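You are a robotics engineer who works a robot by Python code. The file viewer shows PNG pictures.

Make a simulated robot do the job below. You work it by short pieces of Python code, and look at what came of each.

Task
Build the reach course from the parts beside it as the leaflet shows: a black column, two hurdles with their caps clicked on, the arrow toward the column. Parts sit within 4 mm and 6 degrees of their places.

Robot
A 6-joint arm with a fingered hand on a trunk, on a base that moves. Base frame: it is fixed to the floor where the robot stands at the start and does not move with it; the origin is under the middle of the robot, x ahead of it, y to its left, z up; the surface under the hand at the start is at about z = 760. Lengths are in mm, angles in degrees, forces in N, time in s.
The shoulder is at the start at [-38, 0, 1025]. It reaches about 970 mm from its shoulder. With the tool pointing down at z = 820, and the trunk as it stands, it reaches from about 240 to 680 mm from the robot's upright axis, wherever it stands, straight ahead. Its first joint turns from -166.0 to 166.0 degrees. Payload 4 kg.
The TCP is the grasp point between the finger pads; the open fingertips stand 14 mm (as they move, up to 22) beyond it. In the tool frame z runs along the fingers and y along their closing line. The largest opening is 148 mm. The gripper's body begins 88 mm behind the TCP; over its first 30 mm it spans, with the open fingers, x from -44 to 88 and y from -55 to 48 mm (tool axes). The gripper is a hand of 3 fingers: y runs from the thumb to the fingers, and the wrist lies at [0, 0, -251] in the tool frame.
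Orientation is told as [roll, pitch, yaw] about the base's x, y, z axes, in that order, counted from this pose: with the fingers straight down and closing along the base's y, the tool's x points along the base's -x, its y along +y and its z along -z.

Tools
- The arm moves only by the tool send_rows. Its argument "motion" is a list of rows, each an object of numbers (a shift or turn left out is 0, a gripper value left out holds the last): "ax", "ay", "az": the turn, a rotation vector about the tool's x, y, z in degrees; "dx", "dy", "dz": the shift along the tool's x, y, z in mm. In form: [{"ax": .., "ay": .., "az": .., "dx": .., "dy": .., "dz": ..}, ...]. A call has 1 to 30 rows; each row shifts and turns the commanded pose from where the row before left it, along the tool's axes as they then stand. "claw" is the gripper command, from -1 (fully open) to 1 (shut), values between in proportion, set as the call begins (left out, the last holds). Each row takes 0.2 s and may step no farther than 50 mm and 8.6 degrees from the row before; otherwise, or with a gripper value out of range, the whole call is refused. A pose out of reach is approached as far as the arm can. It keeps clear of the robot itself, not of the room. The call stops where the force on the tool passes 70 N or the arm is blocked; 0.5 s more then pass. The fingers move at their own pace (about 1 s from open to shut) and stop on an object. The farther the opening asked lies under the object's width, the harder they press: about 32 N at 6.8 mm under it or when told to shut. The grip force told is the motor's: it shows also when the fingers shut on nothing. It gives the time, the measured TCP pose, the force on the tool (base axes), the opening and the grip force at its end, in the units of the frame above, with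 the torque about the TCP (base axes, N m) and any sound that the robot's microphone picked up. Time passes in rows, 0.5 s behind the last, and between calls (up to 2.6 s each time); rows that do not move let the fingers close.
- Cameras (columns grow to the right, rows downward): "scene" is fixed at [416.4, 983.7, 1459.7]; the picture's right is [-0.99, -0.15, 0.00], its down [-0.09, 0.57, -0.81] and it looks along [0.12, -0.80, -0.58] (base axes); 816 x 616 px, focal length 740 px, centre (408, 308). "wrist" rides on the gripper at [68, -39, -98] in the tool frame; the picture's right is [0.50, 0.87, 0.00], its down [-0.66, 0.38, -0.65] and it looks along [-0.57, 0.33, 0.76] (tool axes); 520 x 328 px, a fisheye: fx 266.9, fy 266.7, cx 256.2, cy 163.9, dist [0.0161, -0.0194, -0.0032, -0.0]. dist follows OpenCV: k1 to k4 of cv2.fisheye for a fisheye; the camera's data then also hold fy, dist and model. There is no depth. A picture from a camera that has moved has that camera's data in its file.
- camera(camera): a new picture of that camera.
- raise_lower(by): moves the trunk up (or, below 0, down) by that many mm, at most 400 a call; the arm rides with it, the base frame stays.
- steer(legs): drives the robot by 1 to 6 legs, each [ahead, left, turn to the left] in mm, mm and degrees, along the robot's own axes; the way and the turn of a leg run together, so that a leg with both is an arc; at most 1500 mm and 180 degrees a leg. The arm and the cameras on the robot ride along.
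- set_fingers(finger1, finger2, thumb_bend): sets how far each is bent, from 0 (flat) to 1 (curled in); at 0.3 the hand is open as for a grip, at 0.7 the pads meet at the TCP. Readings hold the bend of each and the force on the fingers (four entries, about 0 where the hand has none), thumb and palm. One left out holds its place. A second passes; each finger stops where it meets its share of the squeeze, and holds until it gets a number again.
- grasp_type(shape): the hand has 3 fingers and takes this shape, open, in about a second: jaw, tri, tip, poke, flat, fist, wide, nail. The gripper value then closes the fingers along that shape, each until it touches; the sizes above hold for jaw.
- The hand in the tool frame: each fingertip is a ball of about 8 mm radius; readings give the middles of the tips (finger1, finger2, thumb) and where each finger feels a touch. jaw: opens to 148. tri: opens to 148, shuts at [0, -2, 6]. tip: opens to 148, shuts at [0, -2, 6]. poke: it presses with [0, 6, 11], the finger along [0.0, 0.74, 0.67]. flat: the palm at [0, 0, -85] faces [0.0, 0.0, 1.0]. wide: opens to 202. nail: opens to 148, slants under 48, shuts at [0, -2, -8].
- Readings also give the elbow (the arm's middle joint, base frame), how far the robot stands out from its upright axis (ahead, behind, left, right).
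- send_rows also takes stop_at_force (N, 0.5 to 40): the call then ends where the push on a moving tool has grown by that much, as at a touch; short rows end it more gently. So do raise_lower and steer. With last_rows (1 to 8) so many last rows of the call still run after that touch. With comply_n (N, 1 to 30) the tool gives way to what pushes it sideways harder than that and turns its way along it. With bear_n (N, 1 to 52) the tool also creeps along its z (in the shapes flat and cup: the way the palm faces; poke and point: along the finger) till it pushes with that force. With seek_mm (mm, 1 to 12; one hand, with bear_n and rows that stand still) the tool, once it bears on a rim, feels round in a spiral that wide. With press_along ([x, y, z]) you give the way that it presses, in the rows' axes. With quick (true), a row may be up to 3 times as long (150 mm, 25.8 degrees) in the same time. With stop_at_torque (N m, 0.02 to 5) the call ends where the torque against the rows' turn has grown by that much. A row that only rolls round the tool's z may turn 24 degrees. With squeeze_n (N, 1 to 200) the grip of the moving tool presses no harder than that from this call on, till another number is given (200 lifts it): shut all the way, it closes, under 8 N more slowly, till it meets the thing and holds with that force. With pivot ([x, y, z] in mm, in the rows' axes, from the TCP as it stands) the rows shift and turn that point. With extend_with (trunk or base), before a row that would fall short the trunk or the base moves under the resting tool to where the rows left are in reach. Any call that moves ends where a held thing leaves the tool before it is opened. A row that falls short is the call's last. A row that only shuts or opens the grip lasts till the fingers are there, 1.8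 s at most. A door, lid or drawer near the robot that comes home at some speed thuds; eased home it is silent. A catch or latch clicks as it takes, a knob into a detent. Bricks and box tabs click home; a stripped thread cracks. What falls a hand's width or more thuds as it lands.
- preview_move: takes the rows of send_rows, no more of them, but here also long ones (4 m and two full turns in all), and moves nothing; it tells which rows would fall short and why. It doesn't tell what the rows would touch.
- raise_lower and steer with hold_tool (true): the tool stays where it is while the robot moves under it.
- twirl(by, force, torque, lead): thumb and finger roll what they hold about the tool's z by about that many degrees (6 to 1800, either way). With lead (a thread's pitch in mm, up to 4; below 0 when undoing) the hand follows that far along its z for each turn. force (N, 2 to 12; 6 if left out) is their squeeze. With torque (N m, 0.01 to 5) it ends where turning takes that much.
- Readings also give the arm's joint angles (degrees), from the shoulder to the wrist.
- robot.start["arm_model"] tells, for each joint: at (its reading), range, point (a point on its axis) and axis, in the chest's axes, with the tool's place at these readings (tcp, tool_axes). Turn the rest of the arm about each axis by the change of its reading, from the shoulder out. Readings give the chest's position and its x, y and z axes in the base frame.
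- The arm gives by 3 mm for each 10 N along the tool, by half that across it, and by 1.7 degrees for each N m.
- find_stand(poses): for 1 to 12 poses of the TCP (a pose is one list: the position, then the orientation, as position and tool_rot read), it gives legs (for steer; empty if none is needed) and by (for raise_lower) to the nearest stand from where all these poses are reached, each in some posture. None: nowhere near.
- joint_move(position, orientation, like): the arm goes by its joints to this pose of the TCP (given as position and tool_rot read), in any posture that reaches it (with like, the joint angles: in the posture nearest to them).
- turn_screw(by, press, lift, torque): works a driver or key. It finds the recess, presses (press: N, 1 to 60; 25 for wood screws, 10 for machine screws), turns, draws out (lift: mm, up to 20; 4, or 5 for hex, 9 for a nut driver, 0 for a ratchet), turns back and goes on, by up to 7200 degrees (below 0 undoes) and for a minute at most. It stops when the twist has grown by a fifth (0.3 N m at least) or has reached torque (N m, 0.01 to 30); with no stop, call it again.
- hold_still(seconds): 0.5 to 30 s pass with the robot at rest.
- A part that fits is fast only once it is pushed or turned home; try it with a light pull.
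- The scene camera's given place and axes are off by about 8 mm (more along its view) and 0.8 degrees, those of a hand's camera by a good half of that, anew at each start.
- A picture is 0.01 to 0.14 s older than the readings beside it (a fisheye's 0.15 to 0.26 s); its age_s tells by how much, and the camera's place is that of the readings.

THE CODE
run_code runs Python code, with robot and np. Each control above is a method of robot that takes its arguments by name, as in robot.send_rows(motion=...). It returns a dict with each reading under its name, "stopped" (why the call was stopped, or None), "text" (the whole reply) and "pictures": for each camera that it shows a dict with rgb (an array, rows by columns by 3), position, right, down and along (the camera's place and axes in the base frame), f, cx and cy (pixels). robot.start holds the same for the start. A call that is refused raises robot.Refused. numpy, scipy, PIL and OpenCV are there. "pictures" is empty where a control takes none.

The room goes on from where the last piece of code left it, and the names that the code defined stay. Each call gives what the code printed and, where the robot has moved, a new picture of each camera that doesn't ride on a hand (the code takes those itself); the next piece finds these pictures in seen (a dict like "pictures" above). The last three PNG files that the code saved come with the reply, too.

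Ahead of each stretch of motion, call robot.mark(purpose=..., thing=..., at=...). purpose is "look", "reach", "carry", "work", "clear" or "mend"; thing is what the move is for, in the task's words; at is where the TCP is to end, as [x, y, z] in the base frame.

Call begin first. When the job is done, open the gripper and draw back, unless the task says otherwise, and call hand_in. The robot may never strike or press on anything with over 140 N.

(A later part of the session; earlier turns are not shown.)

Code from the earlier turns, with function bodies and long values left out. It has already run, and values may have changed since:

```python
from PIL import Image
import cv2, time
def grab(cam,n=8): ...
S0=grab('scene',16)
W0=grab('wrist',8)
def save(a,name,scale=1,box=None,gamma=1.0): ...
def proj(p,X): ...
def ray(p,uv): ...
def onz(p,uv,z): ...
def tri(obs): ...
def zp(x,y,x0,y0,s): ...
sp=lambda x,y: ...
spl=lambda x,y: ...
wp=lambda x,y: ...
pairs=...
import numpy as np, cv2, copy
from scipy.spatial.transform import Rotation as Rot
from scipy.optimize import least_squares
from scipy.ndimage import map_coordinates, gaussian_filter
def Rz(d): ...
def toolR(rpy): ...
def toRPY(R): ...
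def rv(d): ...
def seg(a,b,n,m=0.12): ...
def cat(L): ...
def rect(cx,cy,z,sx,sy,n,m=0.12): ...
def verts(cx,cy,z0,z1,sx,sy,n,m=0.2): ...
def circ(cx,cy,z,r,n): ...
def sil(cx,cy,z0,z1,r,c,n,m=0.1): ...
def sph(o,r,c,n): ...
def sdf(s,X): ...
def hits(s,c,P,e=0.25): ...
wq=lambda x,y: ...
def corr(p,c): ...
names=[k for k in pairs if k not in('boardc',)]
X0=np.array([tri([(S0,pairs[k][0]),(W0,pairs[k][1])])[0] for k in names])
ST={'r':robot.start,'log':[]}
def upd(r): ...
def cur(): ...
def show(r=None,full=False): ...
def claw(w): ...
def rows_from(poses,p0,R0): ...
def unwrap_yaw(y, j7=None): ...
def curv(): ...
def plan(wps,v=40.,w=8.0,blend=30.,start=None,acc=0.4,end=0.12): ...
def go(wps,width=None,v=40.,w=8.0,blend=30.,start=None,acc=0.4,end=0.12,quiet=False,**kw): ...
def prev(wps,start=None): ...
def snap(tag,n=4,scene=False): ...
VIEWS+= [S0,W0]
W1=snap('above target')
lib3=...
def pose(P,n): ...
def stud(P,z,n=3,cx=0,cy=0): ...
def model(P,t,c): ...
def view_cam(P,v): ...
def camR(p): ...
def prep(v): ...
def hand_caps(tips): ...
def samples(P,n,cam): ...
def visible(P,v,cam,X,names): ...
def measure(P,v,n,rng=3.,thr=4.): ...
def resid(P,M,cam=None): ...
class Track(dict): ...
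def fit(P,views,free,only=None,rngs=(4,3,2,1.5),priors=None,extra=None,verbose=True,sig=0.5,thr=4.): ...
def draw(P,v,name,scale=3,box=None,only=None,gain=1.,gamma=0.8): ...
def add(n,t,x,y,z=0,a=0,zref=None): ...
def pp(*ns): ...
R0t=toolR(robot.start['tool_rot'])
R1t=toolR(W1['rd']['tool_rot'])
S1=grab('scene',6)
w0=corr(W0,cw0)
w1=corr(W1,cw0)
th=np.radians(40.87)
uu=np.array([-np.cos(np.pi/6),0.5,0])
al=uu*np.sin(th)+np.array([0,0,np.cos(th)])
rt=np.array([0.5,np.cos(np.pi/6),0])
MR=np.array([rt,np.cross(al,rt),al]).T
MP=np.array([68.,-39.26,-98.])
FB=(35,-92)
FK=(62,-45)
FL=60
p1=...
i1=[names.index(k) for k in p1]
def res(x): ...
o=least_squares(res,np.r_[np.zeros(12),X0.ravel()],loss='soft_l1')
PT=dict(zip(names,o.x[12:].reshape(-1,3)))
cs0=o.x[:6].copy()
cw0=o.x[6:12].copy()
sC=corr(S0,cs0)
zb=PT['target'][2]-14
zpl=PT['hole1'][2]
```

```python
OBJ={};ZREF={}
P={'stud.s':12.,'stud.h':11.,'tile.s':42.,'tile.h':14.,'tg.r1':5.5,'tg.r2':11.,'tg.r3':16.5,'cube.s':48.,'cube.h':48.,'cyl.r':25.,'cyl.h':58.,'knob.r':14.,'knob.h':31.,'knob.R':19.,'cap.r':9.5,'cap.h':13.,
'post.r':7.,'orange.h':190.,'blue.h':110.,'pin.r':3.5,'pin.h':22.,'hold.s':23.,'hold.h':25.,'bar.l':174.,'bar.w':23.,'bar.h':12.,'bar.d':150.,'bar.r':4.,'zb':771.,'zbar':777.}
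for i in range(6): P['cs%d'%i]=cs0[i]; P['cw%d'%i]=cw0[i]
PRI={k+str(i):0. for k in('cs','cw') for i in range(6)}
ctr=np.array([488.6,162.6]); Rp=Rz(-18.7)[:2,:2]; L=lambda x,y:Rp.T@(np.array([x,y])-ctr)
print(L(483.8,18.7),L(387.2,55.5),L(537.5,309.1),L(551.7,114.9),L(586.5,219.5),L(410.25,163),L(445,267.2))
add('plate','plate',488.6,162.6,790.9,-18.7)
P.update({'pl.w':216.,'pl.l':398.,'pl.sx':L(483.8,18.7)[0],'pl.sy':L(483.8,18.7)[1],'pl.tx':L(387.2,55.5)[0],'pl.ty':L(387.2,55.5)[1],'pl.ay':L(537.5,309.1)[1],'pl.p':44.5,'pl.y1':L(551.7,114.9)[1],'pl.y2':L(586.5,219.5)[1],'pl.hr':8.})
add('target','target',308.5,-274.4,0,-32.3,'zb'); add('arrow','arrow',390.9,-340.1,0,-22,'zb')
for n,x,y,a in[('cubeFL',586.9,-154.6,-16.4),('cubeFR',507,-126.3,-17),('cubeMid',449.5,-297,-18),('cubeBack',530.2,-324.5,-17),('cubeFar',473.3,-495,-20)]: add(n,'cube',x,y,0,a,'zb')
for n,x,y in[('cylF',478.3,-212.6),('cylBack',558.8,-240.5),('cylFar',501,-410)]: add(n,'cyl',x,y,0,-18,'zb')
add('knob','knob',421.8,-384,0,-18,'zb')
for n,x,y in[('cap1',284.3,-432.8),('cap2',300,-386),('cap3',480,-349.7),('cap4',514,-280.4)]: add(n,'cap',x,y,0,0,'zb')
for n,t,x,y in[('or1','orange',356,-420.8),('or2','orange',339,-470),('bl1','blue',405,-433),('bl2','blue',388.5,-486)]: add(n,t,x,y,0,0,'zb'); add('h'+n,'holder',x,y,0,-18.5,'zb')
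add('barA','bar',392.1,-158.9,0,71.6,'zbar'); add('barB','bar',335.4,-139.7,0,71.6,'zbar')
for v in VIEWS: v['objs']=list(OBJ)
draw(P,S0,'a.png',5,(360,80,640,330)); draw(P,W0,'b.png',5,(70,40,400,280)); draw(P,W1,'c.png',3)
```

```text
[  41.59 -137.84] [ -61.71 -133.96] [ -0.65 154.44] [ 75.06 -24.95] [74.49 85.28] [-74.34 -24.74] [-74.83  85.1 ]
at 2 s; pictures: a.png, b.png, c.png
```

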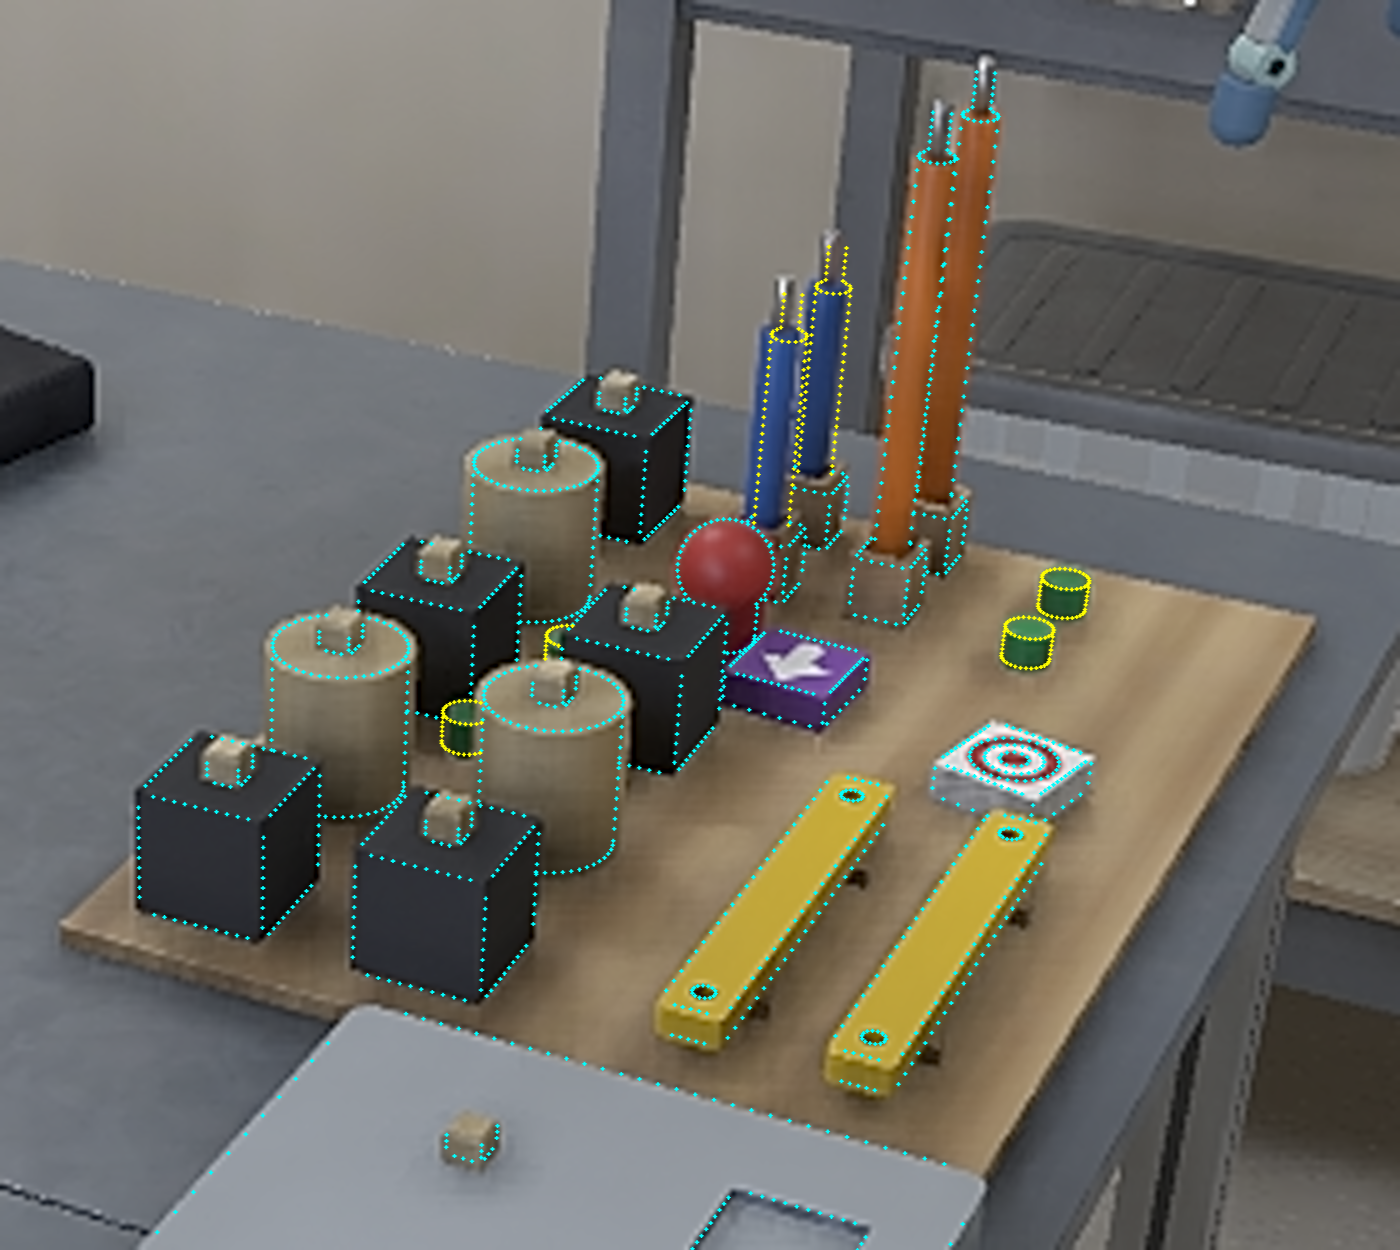

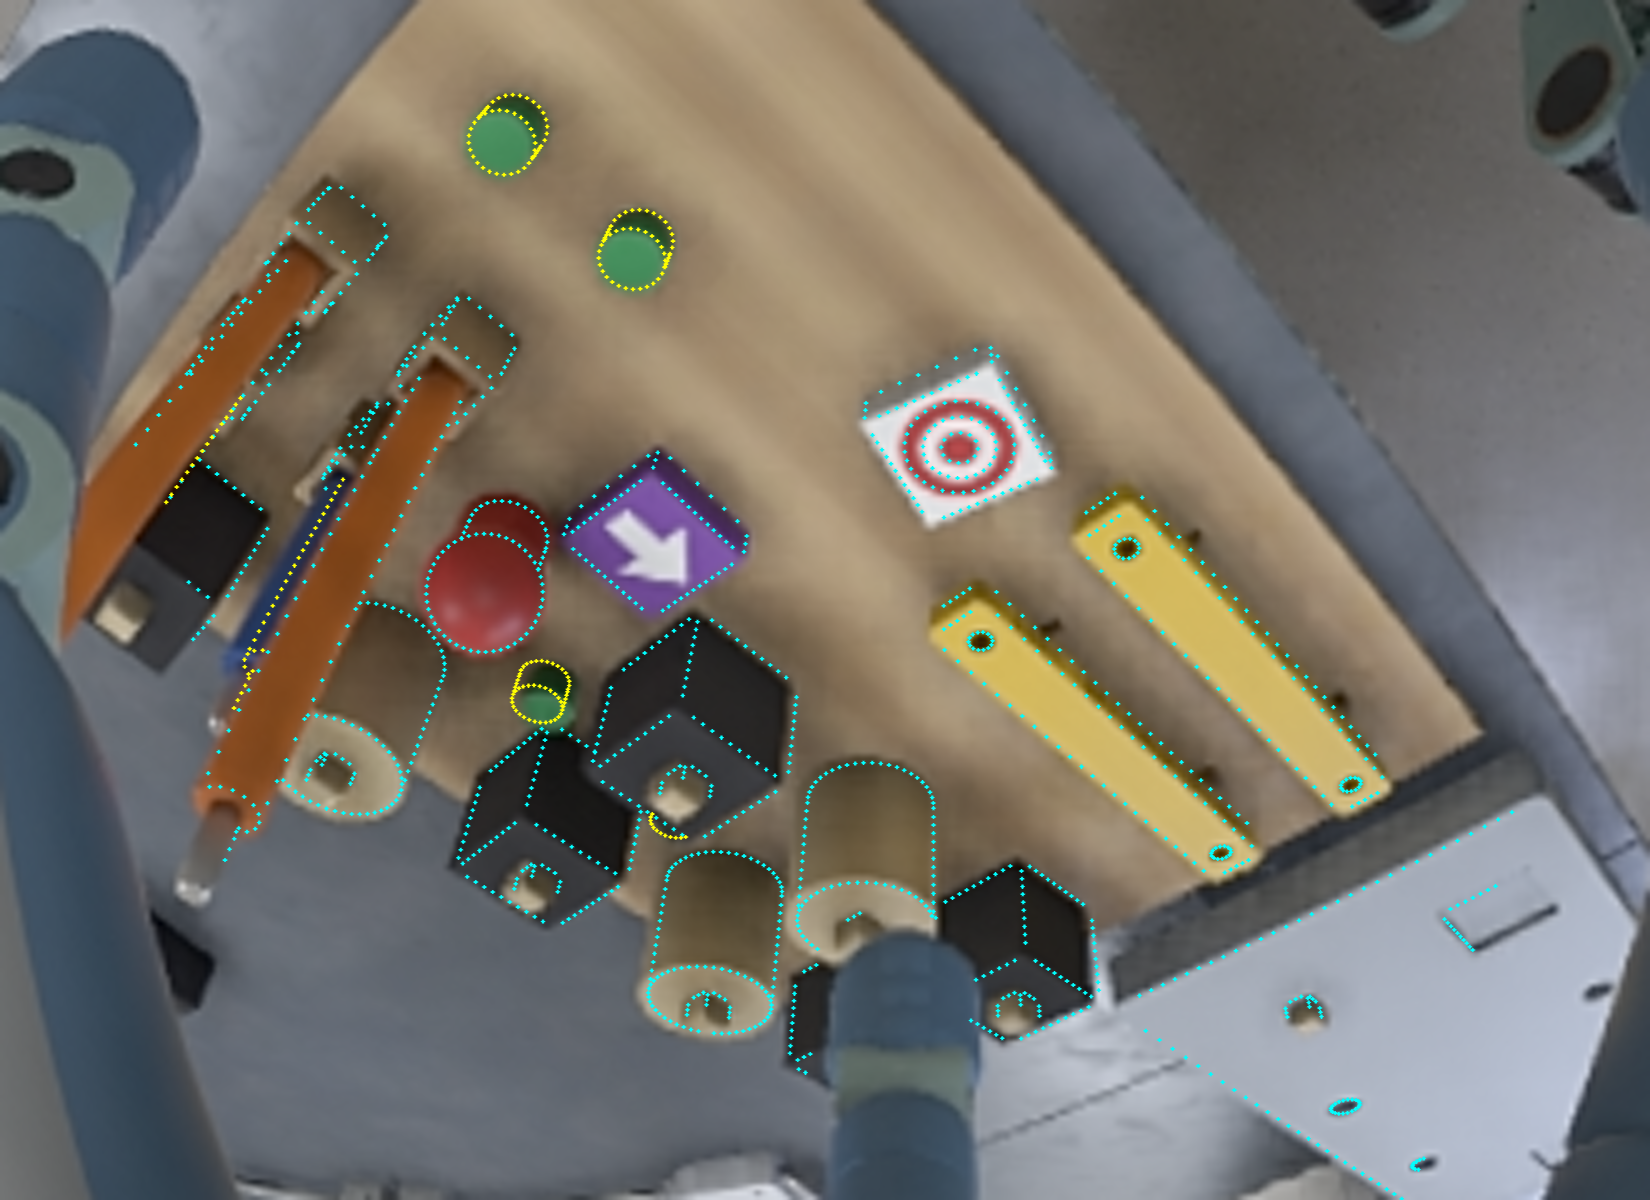

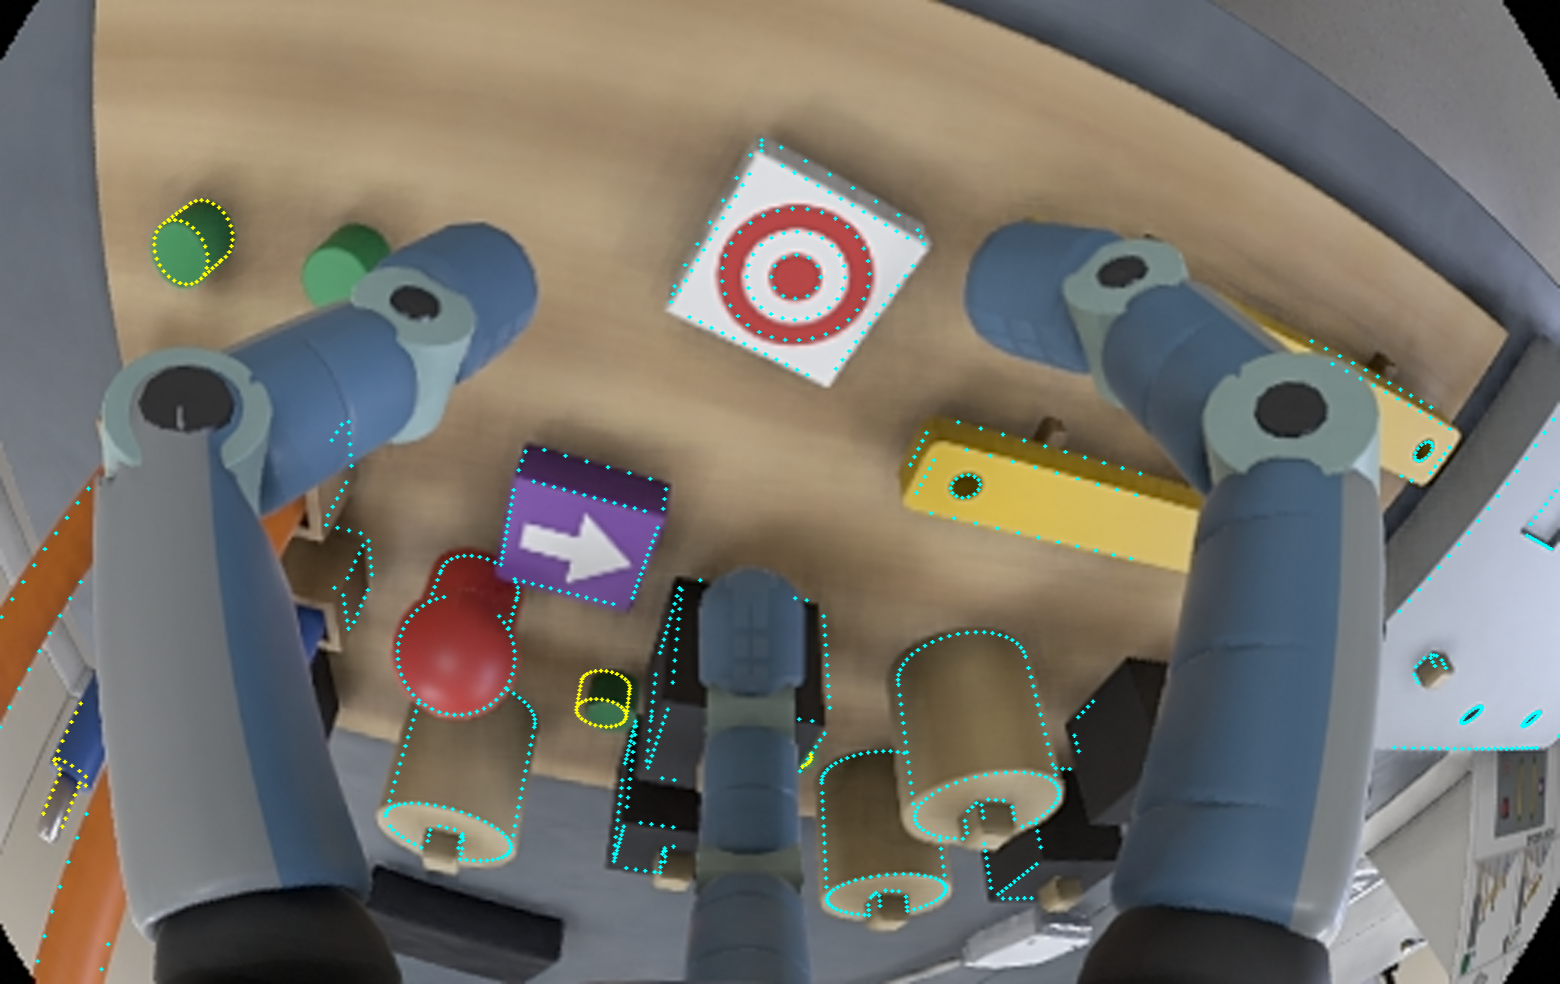

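```python
P['cyl.r']=26.5; P['cap3.x']+=3;P['cap3.y']+=2; P['bl1.x']+=2; P['bl2.x']+=3; P['blue.h']=113; P['hbl1.x']+=4; P['hbl2.x']+=2
DIMS=[k for k in P if k.split('.')[0] in('stud','tile','tg','cube','cyl','cap','post','orange','blue','pin','hold','bar','pl') or k in('knob.r','knob.h','knob.R')]
def calfree():
    f={}
    for i in range(3): f['cs%d'%i]=[5,5,9][i]; f['cs%d'%(i+3)]=0.5; f['cw%d'%i]=3; f['cw%d'%(i+3)]=0.3
    return f
def objfree(ns,s=5):
    f={}
    for n in ns:
        f[n+'.x']=s; f[n+'.y']=s
        if OBJ[n] not in('cap','knob','orange','blue'): f[n+'.a']=5
        if n not in ZREF: f[n+'.z']=s*2
    return f
def viewfree(vs,s=0.15,a=0.03): return {'%s:%d'%(v['tag'],i):(s if i<3 else a) for v in vs if v['kind']!='scene' for i in range(6)}
def allfree(vs):
    f=calfree(); f.update({k:3. for k in DIMS}); f.update(objfree(sorted({n for v in vs for n in v['objs']}),20)); f.update({'zb':30,'zbar':30}); vf=viewfree(vs); f.update(vf); PRI.update({k:0. for k in vf}); return f
t0=time.time()
vs=[S0,W0,W1]
sd=fit(P,vs,allfree(vs),rngs=(3,3,2,1.5)); print(time.time()-t0)
print({k:(round(P[k],2),round(sd[k],2)) for k in list(calfree())+['zb','zbar']})
print({k:round(P[k],2) for k in DIMS}); pp(*OBJ)
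draw(P,W1,'c.png',3)
```

```text
view S0 n 1994 med|r| 0.11
  view start n 1582 med|r| 0.12
  view above target n 1047 med|r| 0.13
18.0027277469635
{'cs0': (np.float64(1.31), np.float64(3.79)), 'cs3': (np.float64(0.55), np.float64(0.04)), 'cw0': (np.float64(2.16), np.float64(0.74)), 'cw3': (np.float64(0.18), np.float64(0.04)), 'cs1': (np.float64(-9.14), np.float64(2.39)), 'cs4': (np.float64(0.31), np.float64(0.12)), 'cw1': (np.float64(3.33), np.float64(1.8)), 'cw4': (np.float64(0.25), np.float64(0.1)), 'cs2': (np.float64(15.92), np.float64(3.18)), 'cs5': (np.float64(-0.22), np.float64(0.09)), 'cw2': (np.float64(4.99), np.float64(2.09)), 'cw5': (np.float64(-0.33), np.float64(0.12)), 'zb': (np.float64(769.37), np.float64(2.66)), 'zbar': (np.float64(777.27), np.float64(2.66))}
{'stud.s': np.float64(13.82), 'stud.h': np.float64(11.0), 'tile.s': np.float64(43.19), 'tile.h': np.float64(15.34), 'tg.r1': np.float64(5.82), 'tg.r2': np.float64(11.73), 'tg.r3': np.float64(17.47), 'cube.s': np.float64(48.82), 'cube.h': np.float64(49.06), 'cyl.r': np.float64(27.81), 'cyl.h': np.float64(58.86), 'knob.r': np.float64(16.62), 'knob.h': np.float64(31.17), 'knob.R': np.float64(20.52), 'cap.r': np.float64(9.71), 'cap.h': np.float64(14.91), 'post.r': np.float64(7.87), 'orange.h': np.float64(190.69), 'blue.h': np.float64(112.9), 'pin.r': np.float64(4.03), 'pin.h': np.float64(22.0), 'hold.s': np.float64(22.28), 'hold.h': np.float64(29.55), 'bar.l': np.float64(178.96), 'bar.w': np.float64(23.78), 'bar.h': np.float64(11.31), 'bar.d': np.float64(149.2), 'bar.r': np.float64(4.14), 'pl.w': np.float64(218.64), 'pl.l': np.float64(397.72), 'pl.sx': np.float64(39.73), 'pl.sy': np.float64(-133.79), 'pl.tx': np.float64(-61.68), 'pl.ty': np.float64(-133.87), 'pl.ay': np.float64(154.28), 'pl.p': np.float64(45.59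), 'pl.y1': np.float64(-24.89), 'pl.y2': np.float64(84.39), 'pl.hr': np.float64(8.05)}
  plate      [488.94 157.67 789.52] yaw -18.53 tilt 0.00 0.00
  target     [ 309.52 -276.21  769.37] yaw -31.52 tilt 0.00 0.00
  arrow      [ 391.73 -341.79  769.37] yaw -22.82 tilt 0.00 0.00
  cubeFL     [ 587.56 -158.48  769.37] yaw -18.23 tilt 0.00 0.00
  cubeFR     [ 507.45 -131.67  769.37] yaw -18.48 tilt 0.00 0.00
  cubeMid    [ 450.55 -301.38  769.37] yaw -18.62 tilt 0.00 0.00
  cubeBack   [ 530.58 -328.23  769.37] yaw -18.76 tilt 0.00 0.00
  cubeFar    [ 473.89 -497.43  769.37] yaw -18.34 tilt 0.00 0.00
  cylF       [ 478.96 -216.38  769.37] yaw -17.91 tilt 0.00 0.00
  cylBack    [ 559.2  -243.26  769.37] yaw -18.51 tilt 0.00 0.00
  cylFar     [ 502.28 -412.97  769.37] yaw -19.16 tilt 0.00 0.00
  knob       [ 422.02 -385.95  769.37] yaw -18.00 tilt 0.00 0.00
  cap1       [ 285.42 -434.39  769.37] yaw 0.00 tilt 0.00 0.00
  cap2       [ 301.19 -387.48  769.37] yaw 0.00 tilt 0.00 0.00
  cap3       [ 480.01 -347.64  769.37] yaw 0.00 tilt 0.00 0.00
  cap4       [ 511.92 -281.04  769.37] yaw 0.00 tilt 0.00 0.00
  or1        [ 357.94 -422.19  769.37] yaw 0.00 tilt 0.00 0.00
  hor1       [ 355.14 -423.03  769.37] yaw -19.93 tilt 0.00 0.00
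  or2        [ 340.25 -473.54  769.37] yaw 0.00 tilt 0.00 0.00
  hor2       [ 338.82 -471.23  769.37] yaw -19.33 tilt 0.00 0.00
  bl1        [ 409.25 -430.27  769.37] yaw 0.00 tilt 0.00 0.00
  hbl1       [ 408.11 -435.99  769.37] yaw -17.64 tilt 0.00 0.00
  bl2        [ 392.16 -486.02  769.37] yaw 0.00 tilt 0.00 0.00
  hbl2       [ 390.6  -490.39  769.37] yaw -20.10 tilt 0.00 0.00
  barA       [ 392.53 -161.27  777.27] yaw 71.48 tilt 0.00 0.00
  barB       [ 335.94 -142.25  777.27] yaw 71.46 tilt 0.00 0.00
at 2 s; pictures: c.png
```

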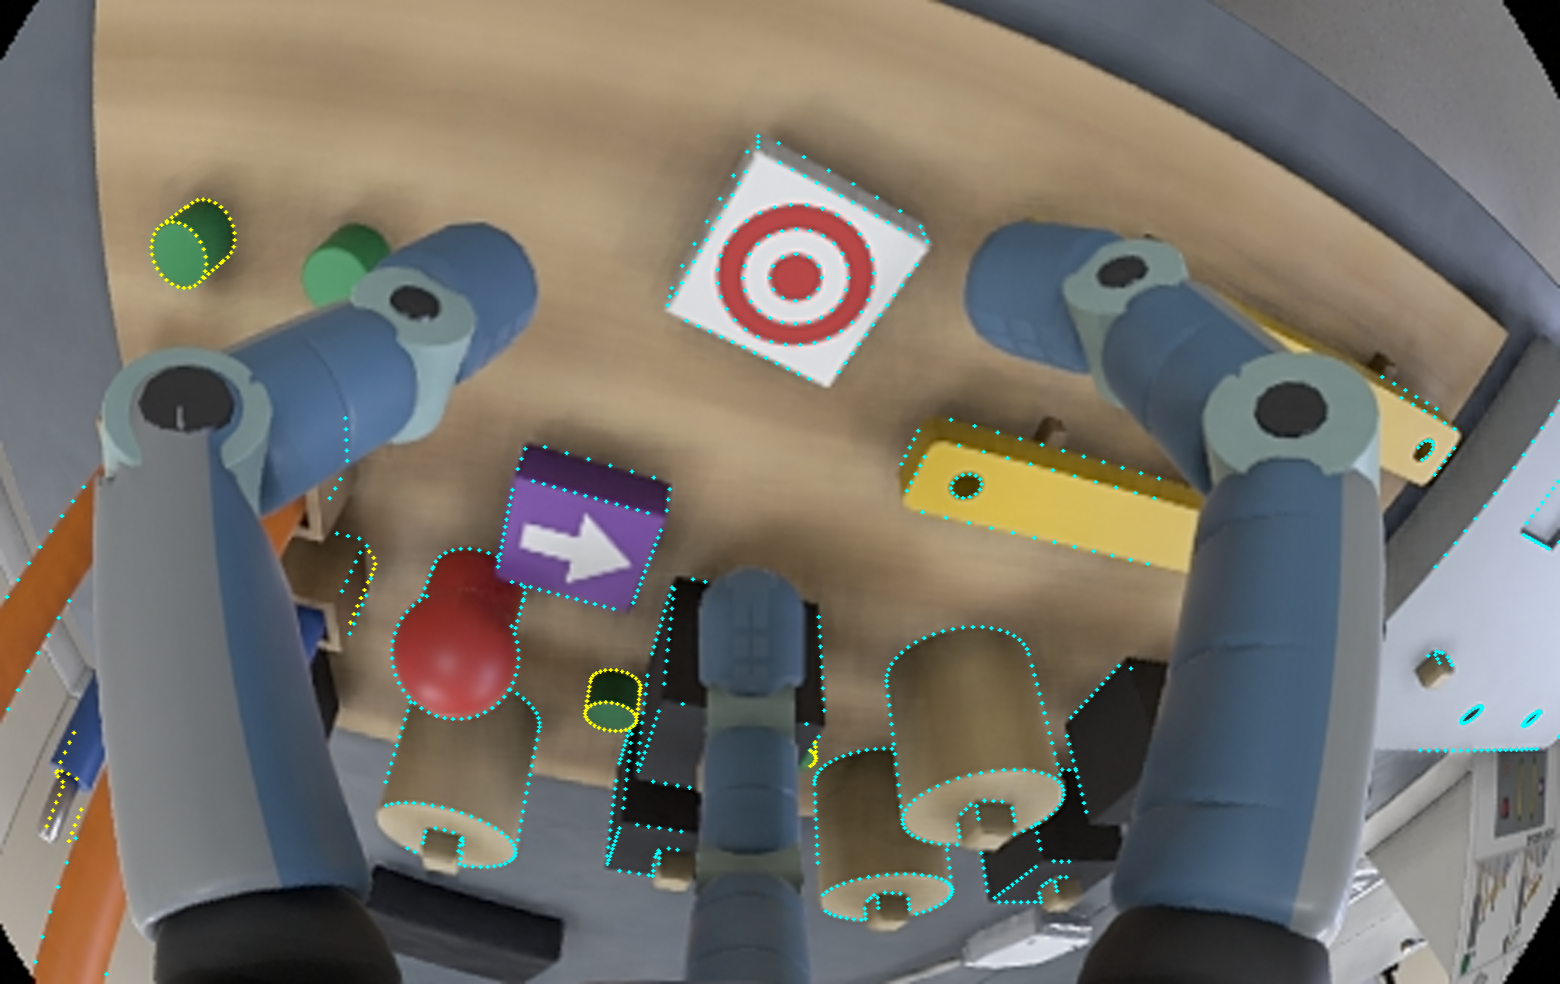

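```python
def drawtips(v,a,scale=3,rad=(8,10),box=(0,0)):
    cam=view_cam(P,v)
    for t in v['rd']['fingertips']:
        X=v['tcp']+v['Rt']@np.array(t)
        for rr in rad:
            u=(proj(cam,sph(X,rr,cam['position'],40)[0])-box[:2]+0.5)*scale-0.5
            for q in u: cv2.circle(a,(int(q[0]),int(q[1])),1,(255,0,0) if rr==8 else (255,255,0),-1)
    return a
Image.fromarray(drawtips(W1,draw(P,W1,None,3,only=['target']))).save('a.png')
Image.fromarray(drawtips(W0,draw(P,W0,None,3,only=['target']))).save('b.png')
prep(S1); a=drawtips(S1,draw(P,S1,None,8,(500,130,640,240),only=['target']),8,box=np.array((500,130)))
b=drawtips(S0,draw(P,S0,None,8,(580,20,720,130),only=['target']),8,box=np.array((580,20)))
Image.fromarray(np.vstack([a,b])).save('c.png')
```

```text
at 2 s; pictures: a.png, b.png, c.png
```

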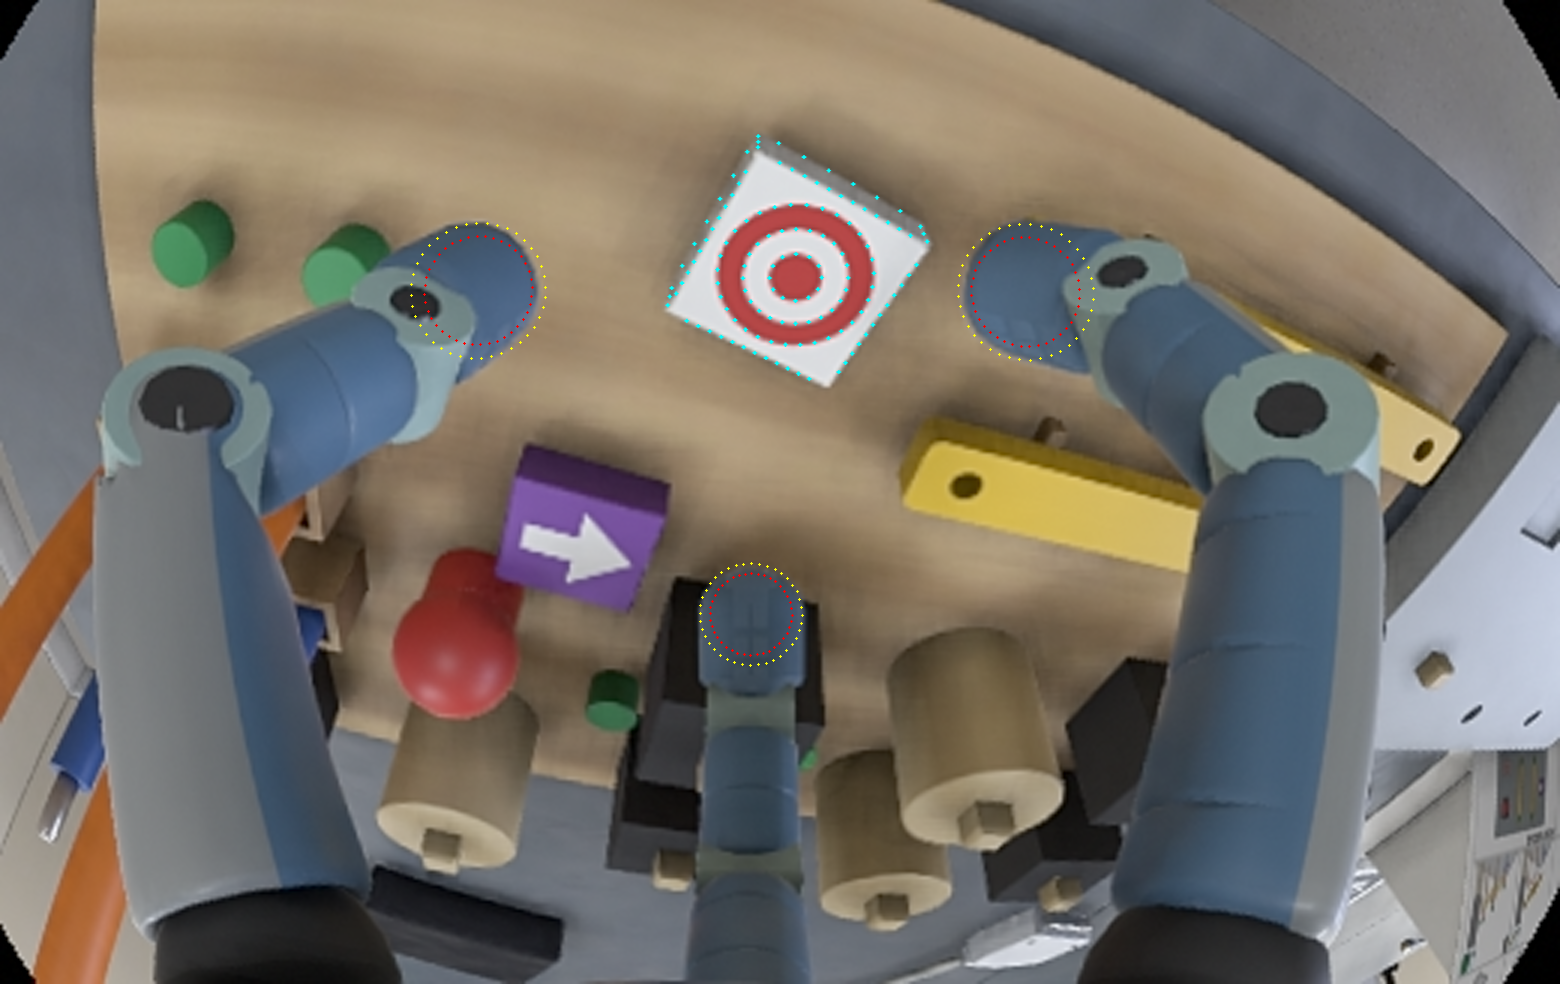

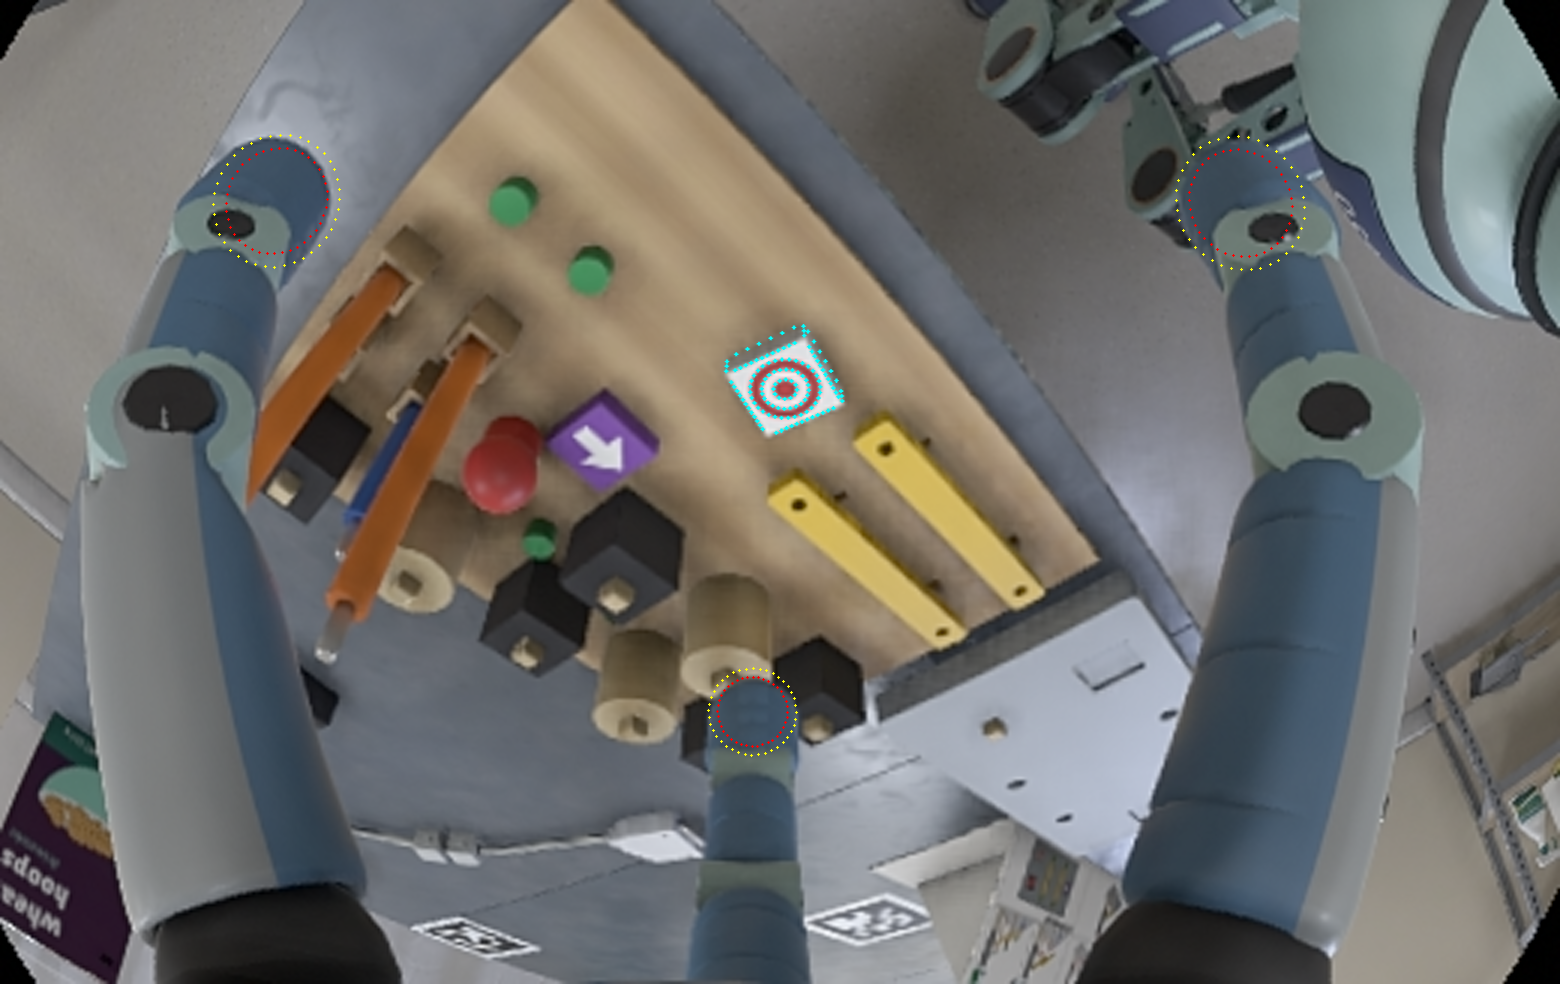

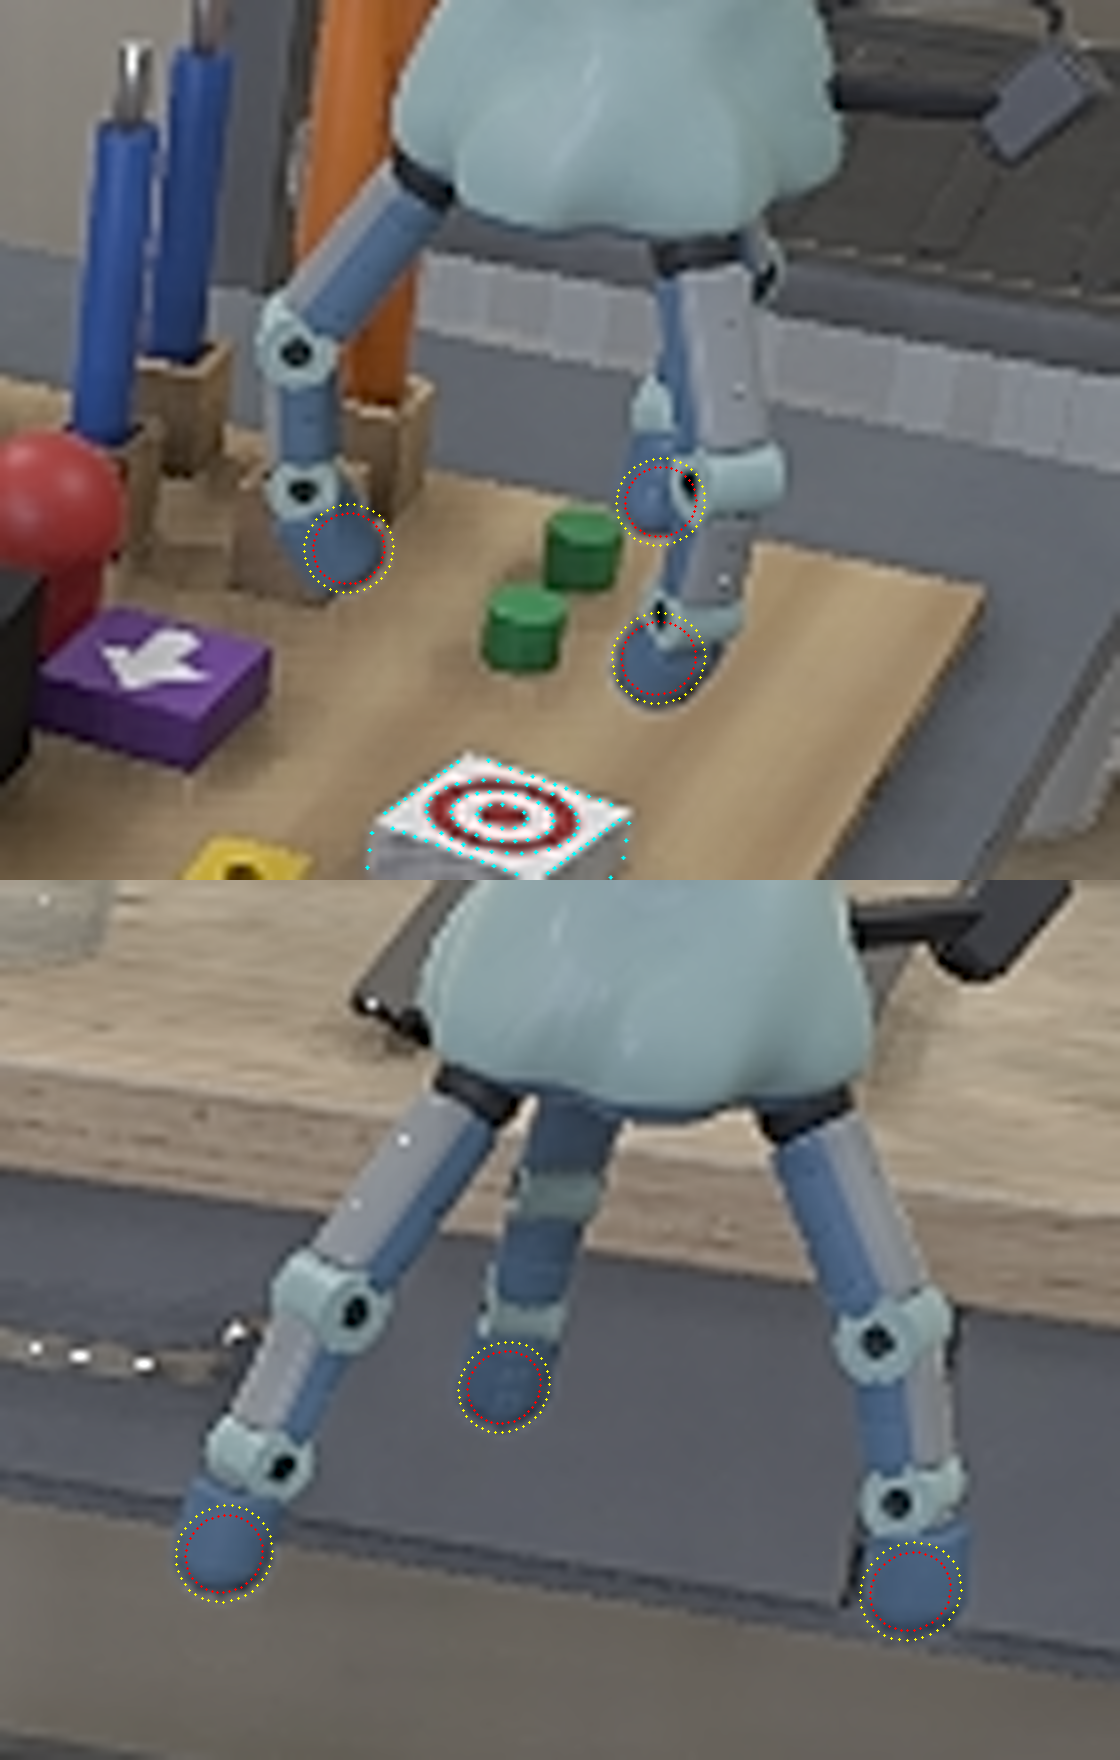

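```python
lib4=r'''
def truepose():
    p=robot.camera(camera='wrist')['pictures']['wrist']; Rt=camR(p)@MR.T; return p['position']-Rt@MP,Rt
def curv():
    if ST.get('cv') is None:
        p,R=truepose(); v=np.r_[p,toRPY(R)]; v[5]=unwrap_yaw(v[5]); ST['cv']=v
    return ST['cv'].copy()
def upd(r):
    ST['r']=r; ST['cv']=None; ST['log'].append({k:v for k,v in r.items() if k not in('pictures',)}); return r
def track(rows):
    p,R=ST['C']
    for w in rows:
        p=p+R@np.array([w.get('dx',0),w.get('dy',0),w.get('dz',0)]); R=R@rv([w.get('ax',0),w.get('ay',0),w.get('az',0)])
    ST['C']=(p,R)
def send(rows,**kw):
    r=upd(robot.send_rows(motion=rows,**kw)); track(rows); return r
def cerr():
    v=curv(); p,R=ST['C']; return np.r_[v[:3]-p,np.degrees(Rot.from_matrix(toolR(v[3:])@R.T).as_rotvec())]
def go(wps,width=None,v=40.,w=8.0,blend=30.,start=None,acc=0.4,end=0.12,quiet=False,**kw):
    rows,Q=plan(wps,v,w,blend,start,acc,end)
    if width is not None: kw['claw']=claw(width)
    while rows:
        r=send(rows[:30],**kw); rows=rows[30:]
        if r['stopped']: break
    if not quiet: show(r); print('   true',curv(),'err',curv()-Q[-1],'rows',len(Q),'vs cmd',cerr())
    return r
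def snap(tag,objs=None,n=4):
    p=grab('wrist',n); p['tag']=tag; p['kind']='wrist'; p['rd']=dict(ST['log'][-1]); p['objs']=list(objs if objs is not None else NOW); prep(p); VIEWS.append(p); return p
def ssnap(tag,objs=None,n=6):
    p=grab('scene',n); p['tag']=tag; p['kind']='scene'; p['rd']=dict(ST['log'][-1]); p['objs']=list(objs if objs is not None else NOW); prep(p)
    v=curv(); p['tcp']=v[:3]; p['Rt']=toolR(v[3:]); return p
def tcp_for(xy,yaw,off): # TCP xy so that the point xy stands at tool (off)
    return np.array(xy[:2])-(toolR([0,0,yaw])@np.array([off[0],off[1],0]))[:2]
'''
open('lib4.py','w').write(lib4); exec(lib4)
NOW=list(OBJ)
ST['C']=(W0['tcp'].copy(),W0['Rt'].copy())
rows,_=plan([[306,-285,850,-32.5]],start=[189.1,-359.6,1022.6,-0.1,0,0]); track(rows); print(cerr())
o=pose(P,'target')[0]; yaw=P['target.a']; xy=tcp_for(o,yaw,(0,7))
r=go([[*xy,812,yaw],[*xy,P['zb']+17.3,yaw]],v=25,blend=10)
W2=snap('at target'); Image.fromarray(drawtips(W2,draw(P,W2,None,3))).save('a.png')
```

```text
[-0.07 -0.35  1.41  0.2   0.03  0.  ]
t 3.9 pos [305.4, -282.9, 786.2] rot [0.0, -0.1, -31.7] F [-1.2, 0.3, -0.1] T [-0.02, 0.0, -0.03] w 75.5 ff 0.2 stop None
   tips [[40.0, 22.8, 6.3], [-40.8, 22.8, 6.0], [0.2, -46.4, 6.0]] bend [0.49, 0.5, 0.49] fforces [0.0, 0.1, 0.1, 0.0, 0.0, 0.0] J [40.2, 25.1, 0.0, 116.3, 13.6, 31.0, -109.7]
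   + joints allow a turn about the tool's z of: [280.0, -60.0]
   true [ 305.02 -282.88  786.25   -0.01    0.04  -31.75] err [-0.83 -0.7  -0.42 -0.01  0.04 -0.23] rows 6 vs cmd [-0.94 -0.82  1.    0.22  0.06 -0.23]
at 4 s; pictures: scene, a.png
```

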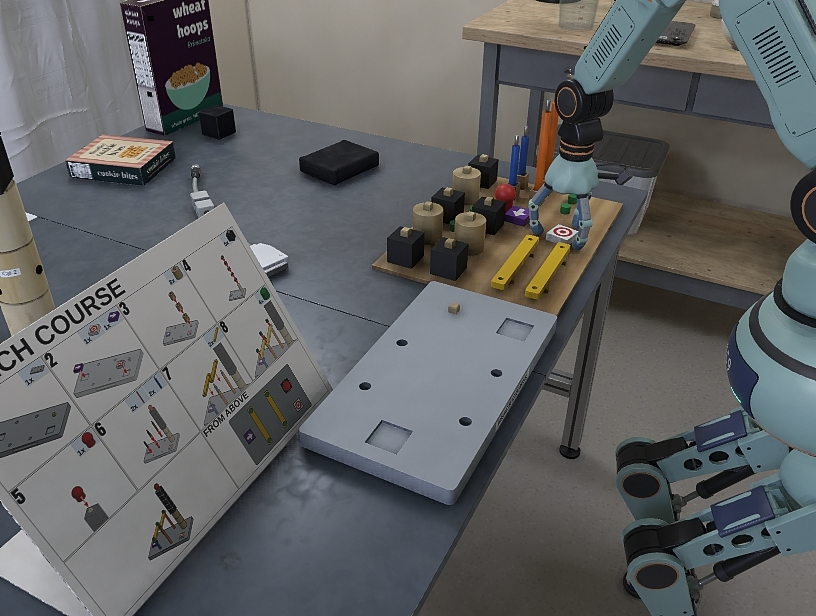

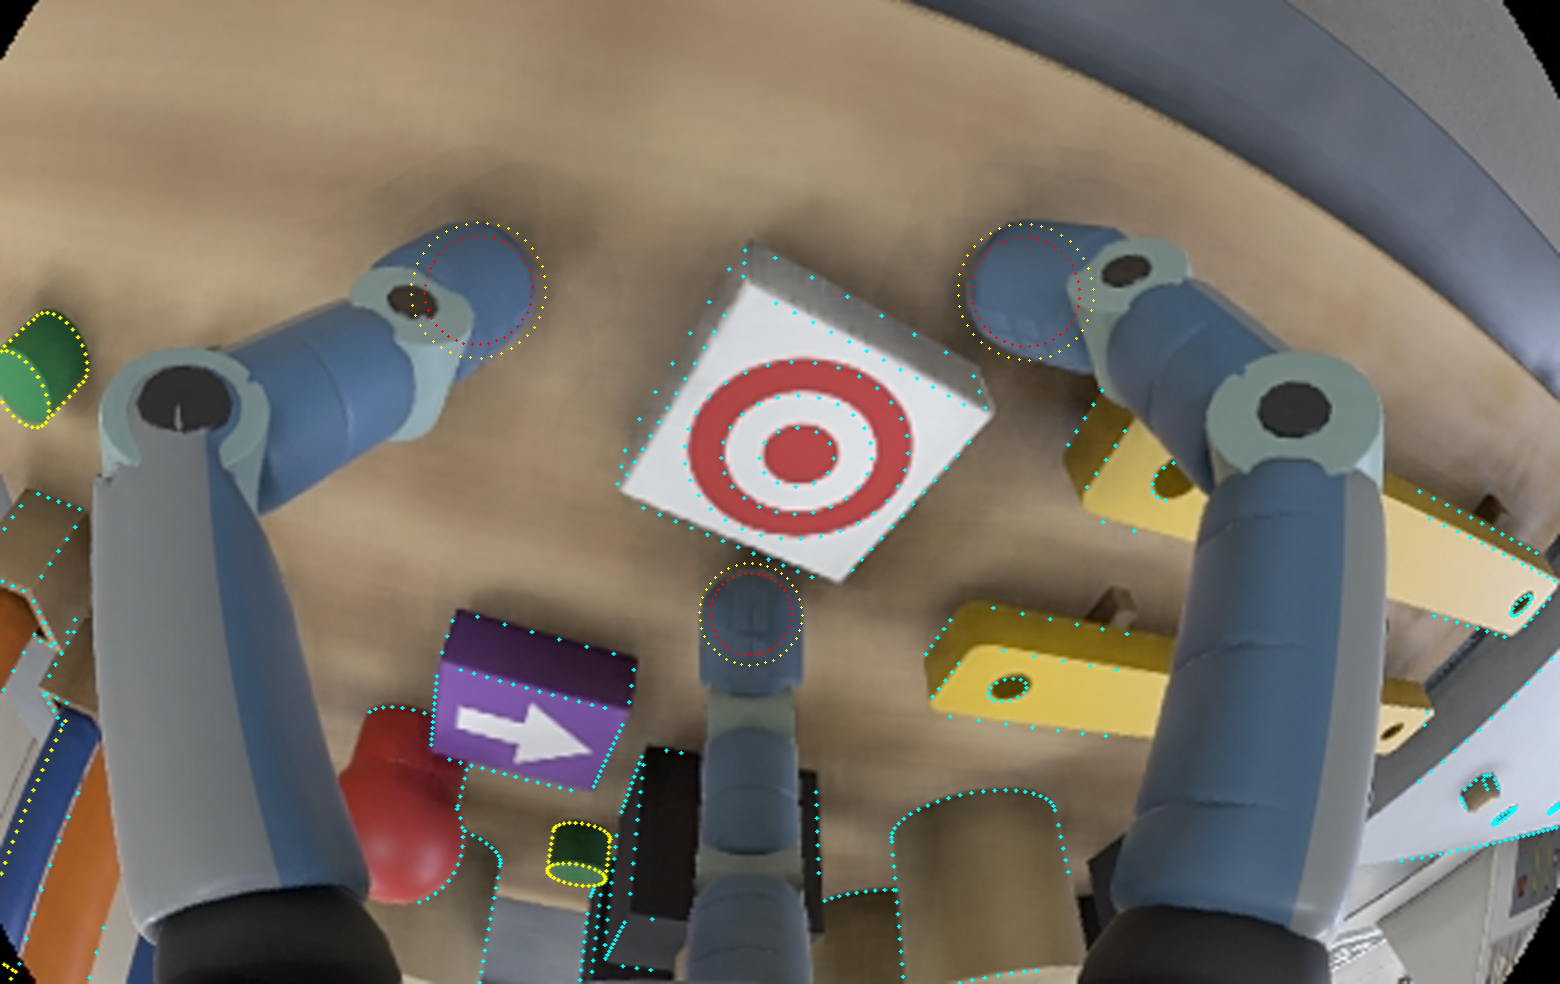

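```python
r=send([{}],claw=1,squeeze_n=14); show(full=True)
W3=snap('target gripped'); Image.fromarray(drawtips(W3,draw(P,W3,None,3))).save('a.png')
print(curv())
```

```text
t: 6.3
position: [305.4, -282.8, 785.9]
tool_rot: [0.0, -0.1, -31.7]
contact_force: [-1.0, -0.4, 0.0]
mean force: [-0.11, 0.17, 0.15]
ft_torque: [0.01, -0.02, 0.01]
grip_width: 37.5
finger_force: 14.3
shape: jaw
bend: [0.58, 0.58, 0.63]
finger forces: [11.1, 11.2, 0.0, 0.0, 10.3, 0.0]
fingertips: [[27.1, 14.3, 5.3], [-26.7, 14.9, 5.7], [0.0, -18.8, 5.0]]
touch: [[21.3, 15.2, 5.6], [-21.9, 14.7, 5.1], [0.3, -13.0, 5.2]]
joint angles: [40.1, 25.1, 0.0, 116.4, 13.6, 30.9, -109.7]
elbow: [169.1, -122.3, 1315.1]
joints allow a turn about the tool's z of: [280.0, -60.0]
trunk travel left (down, up): [-175.0, 142.0]
robot x, y, heading: [2.3, 1.2, 0.1]
stands out: [376.0, 313.0, 356.0, 343.0]
chest position: [-68.2, 0.2, 1030.1]
chest axes: [[0.9823, 0.0, -0.1875], [0.0, 1.0, 0.0], [0.1875, 0.0, 0.9823]]
[ 304.93 -282.8   785.95   -0.02    0.03  -31.75]
at 6 s; pictures: scene, a.png
```

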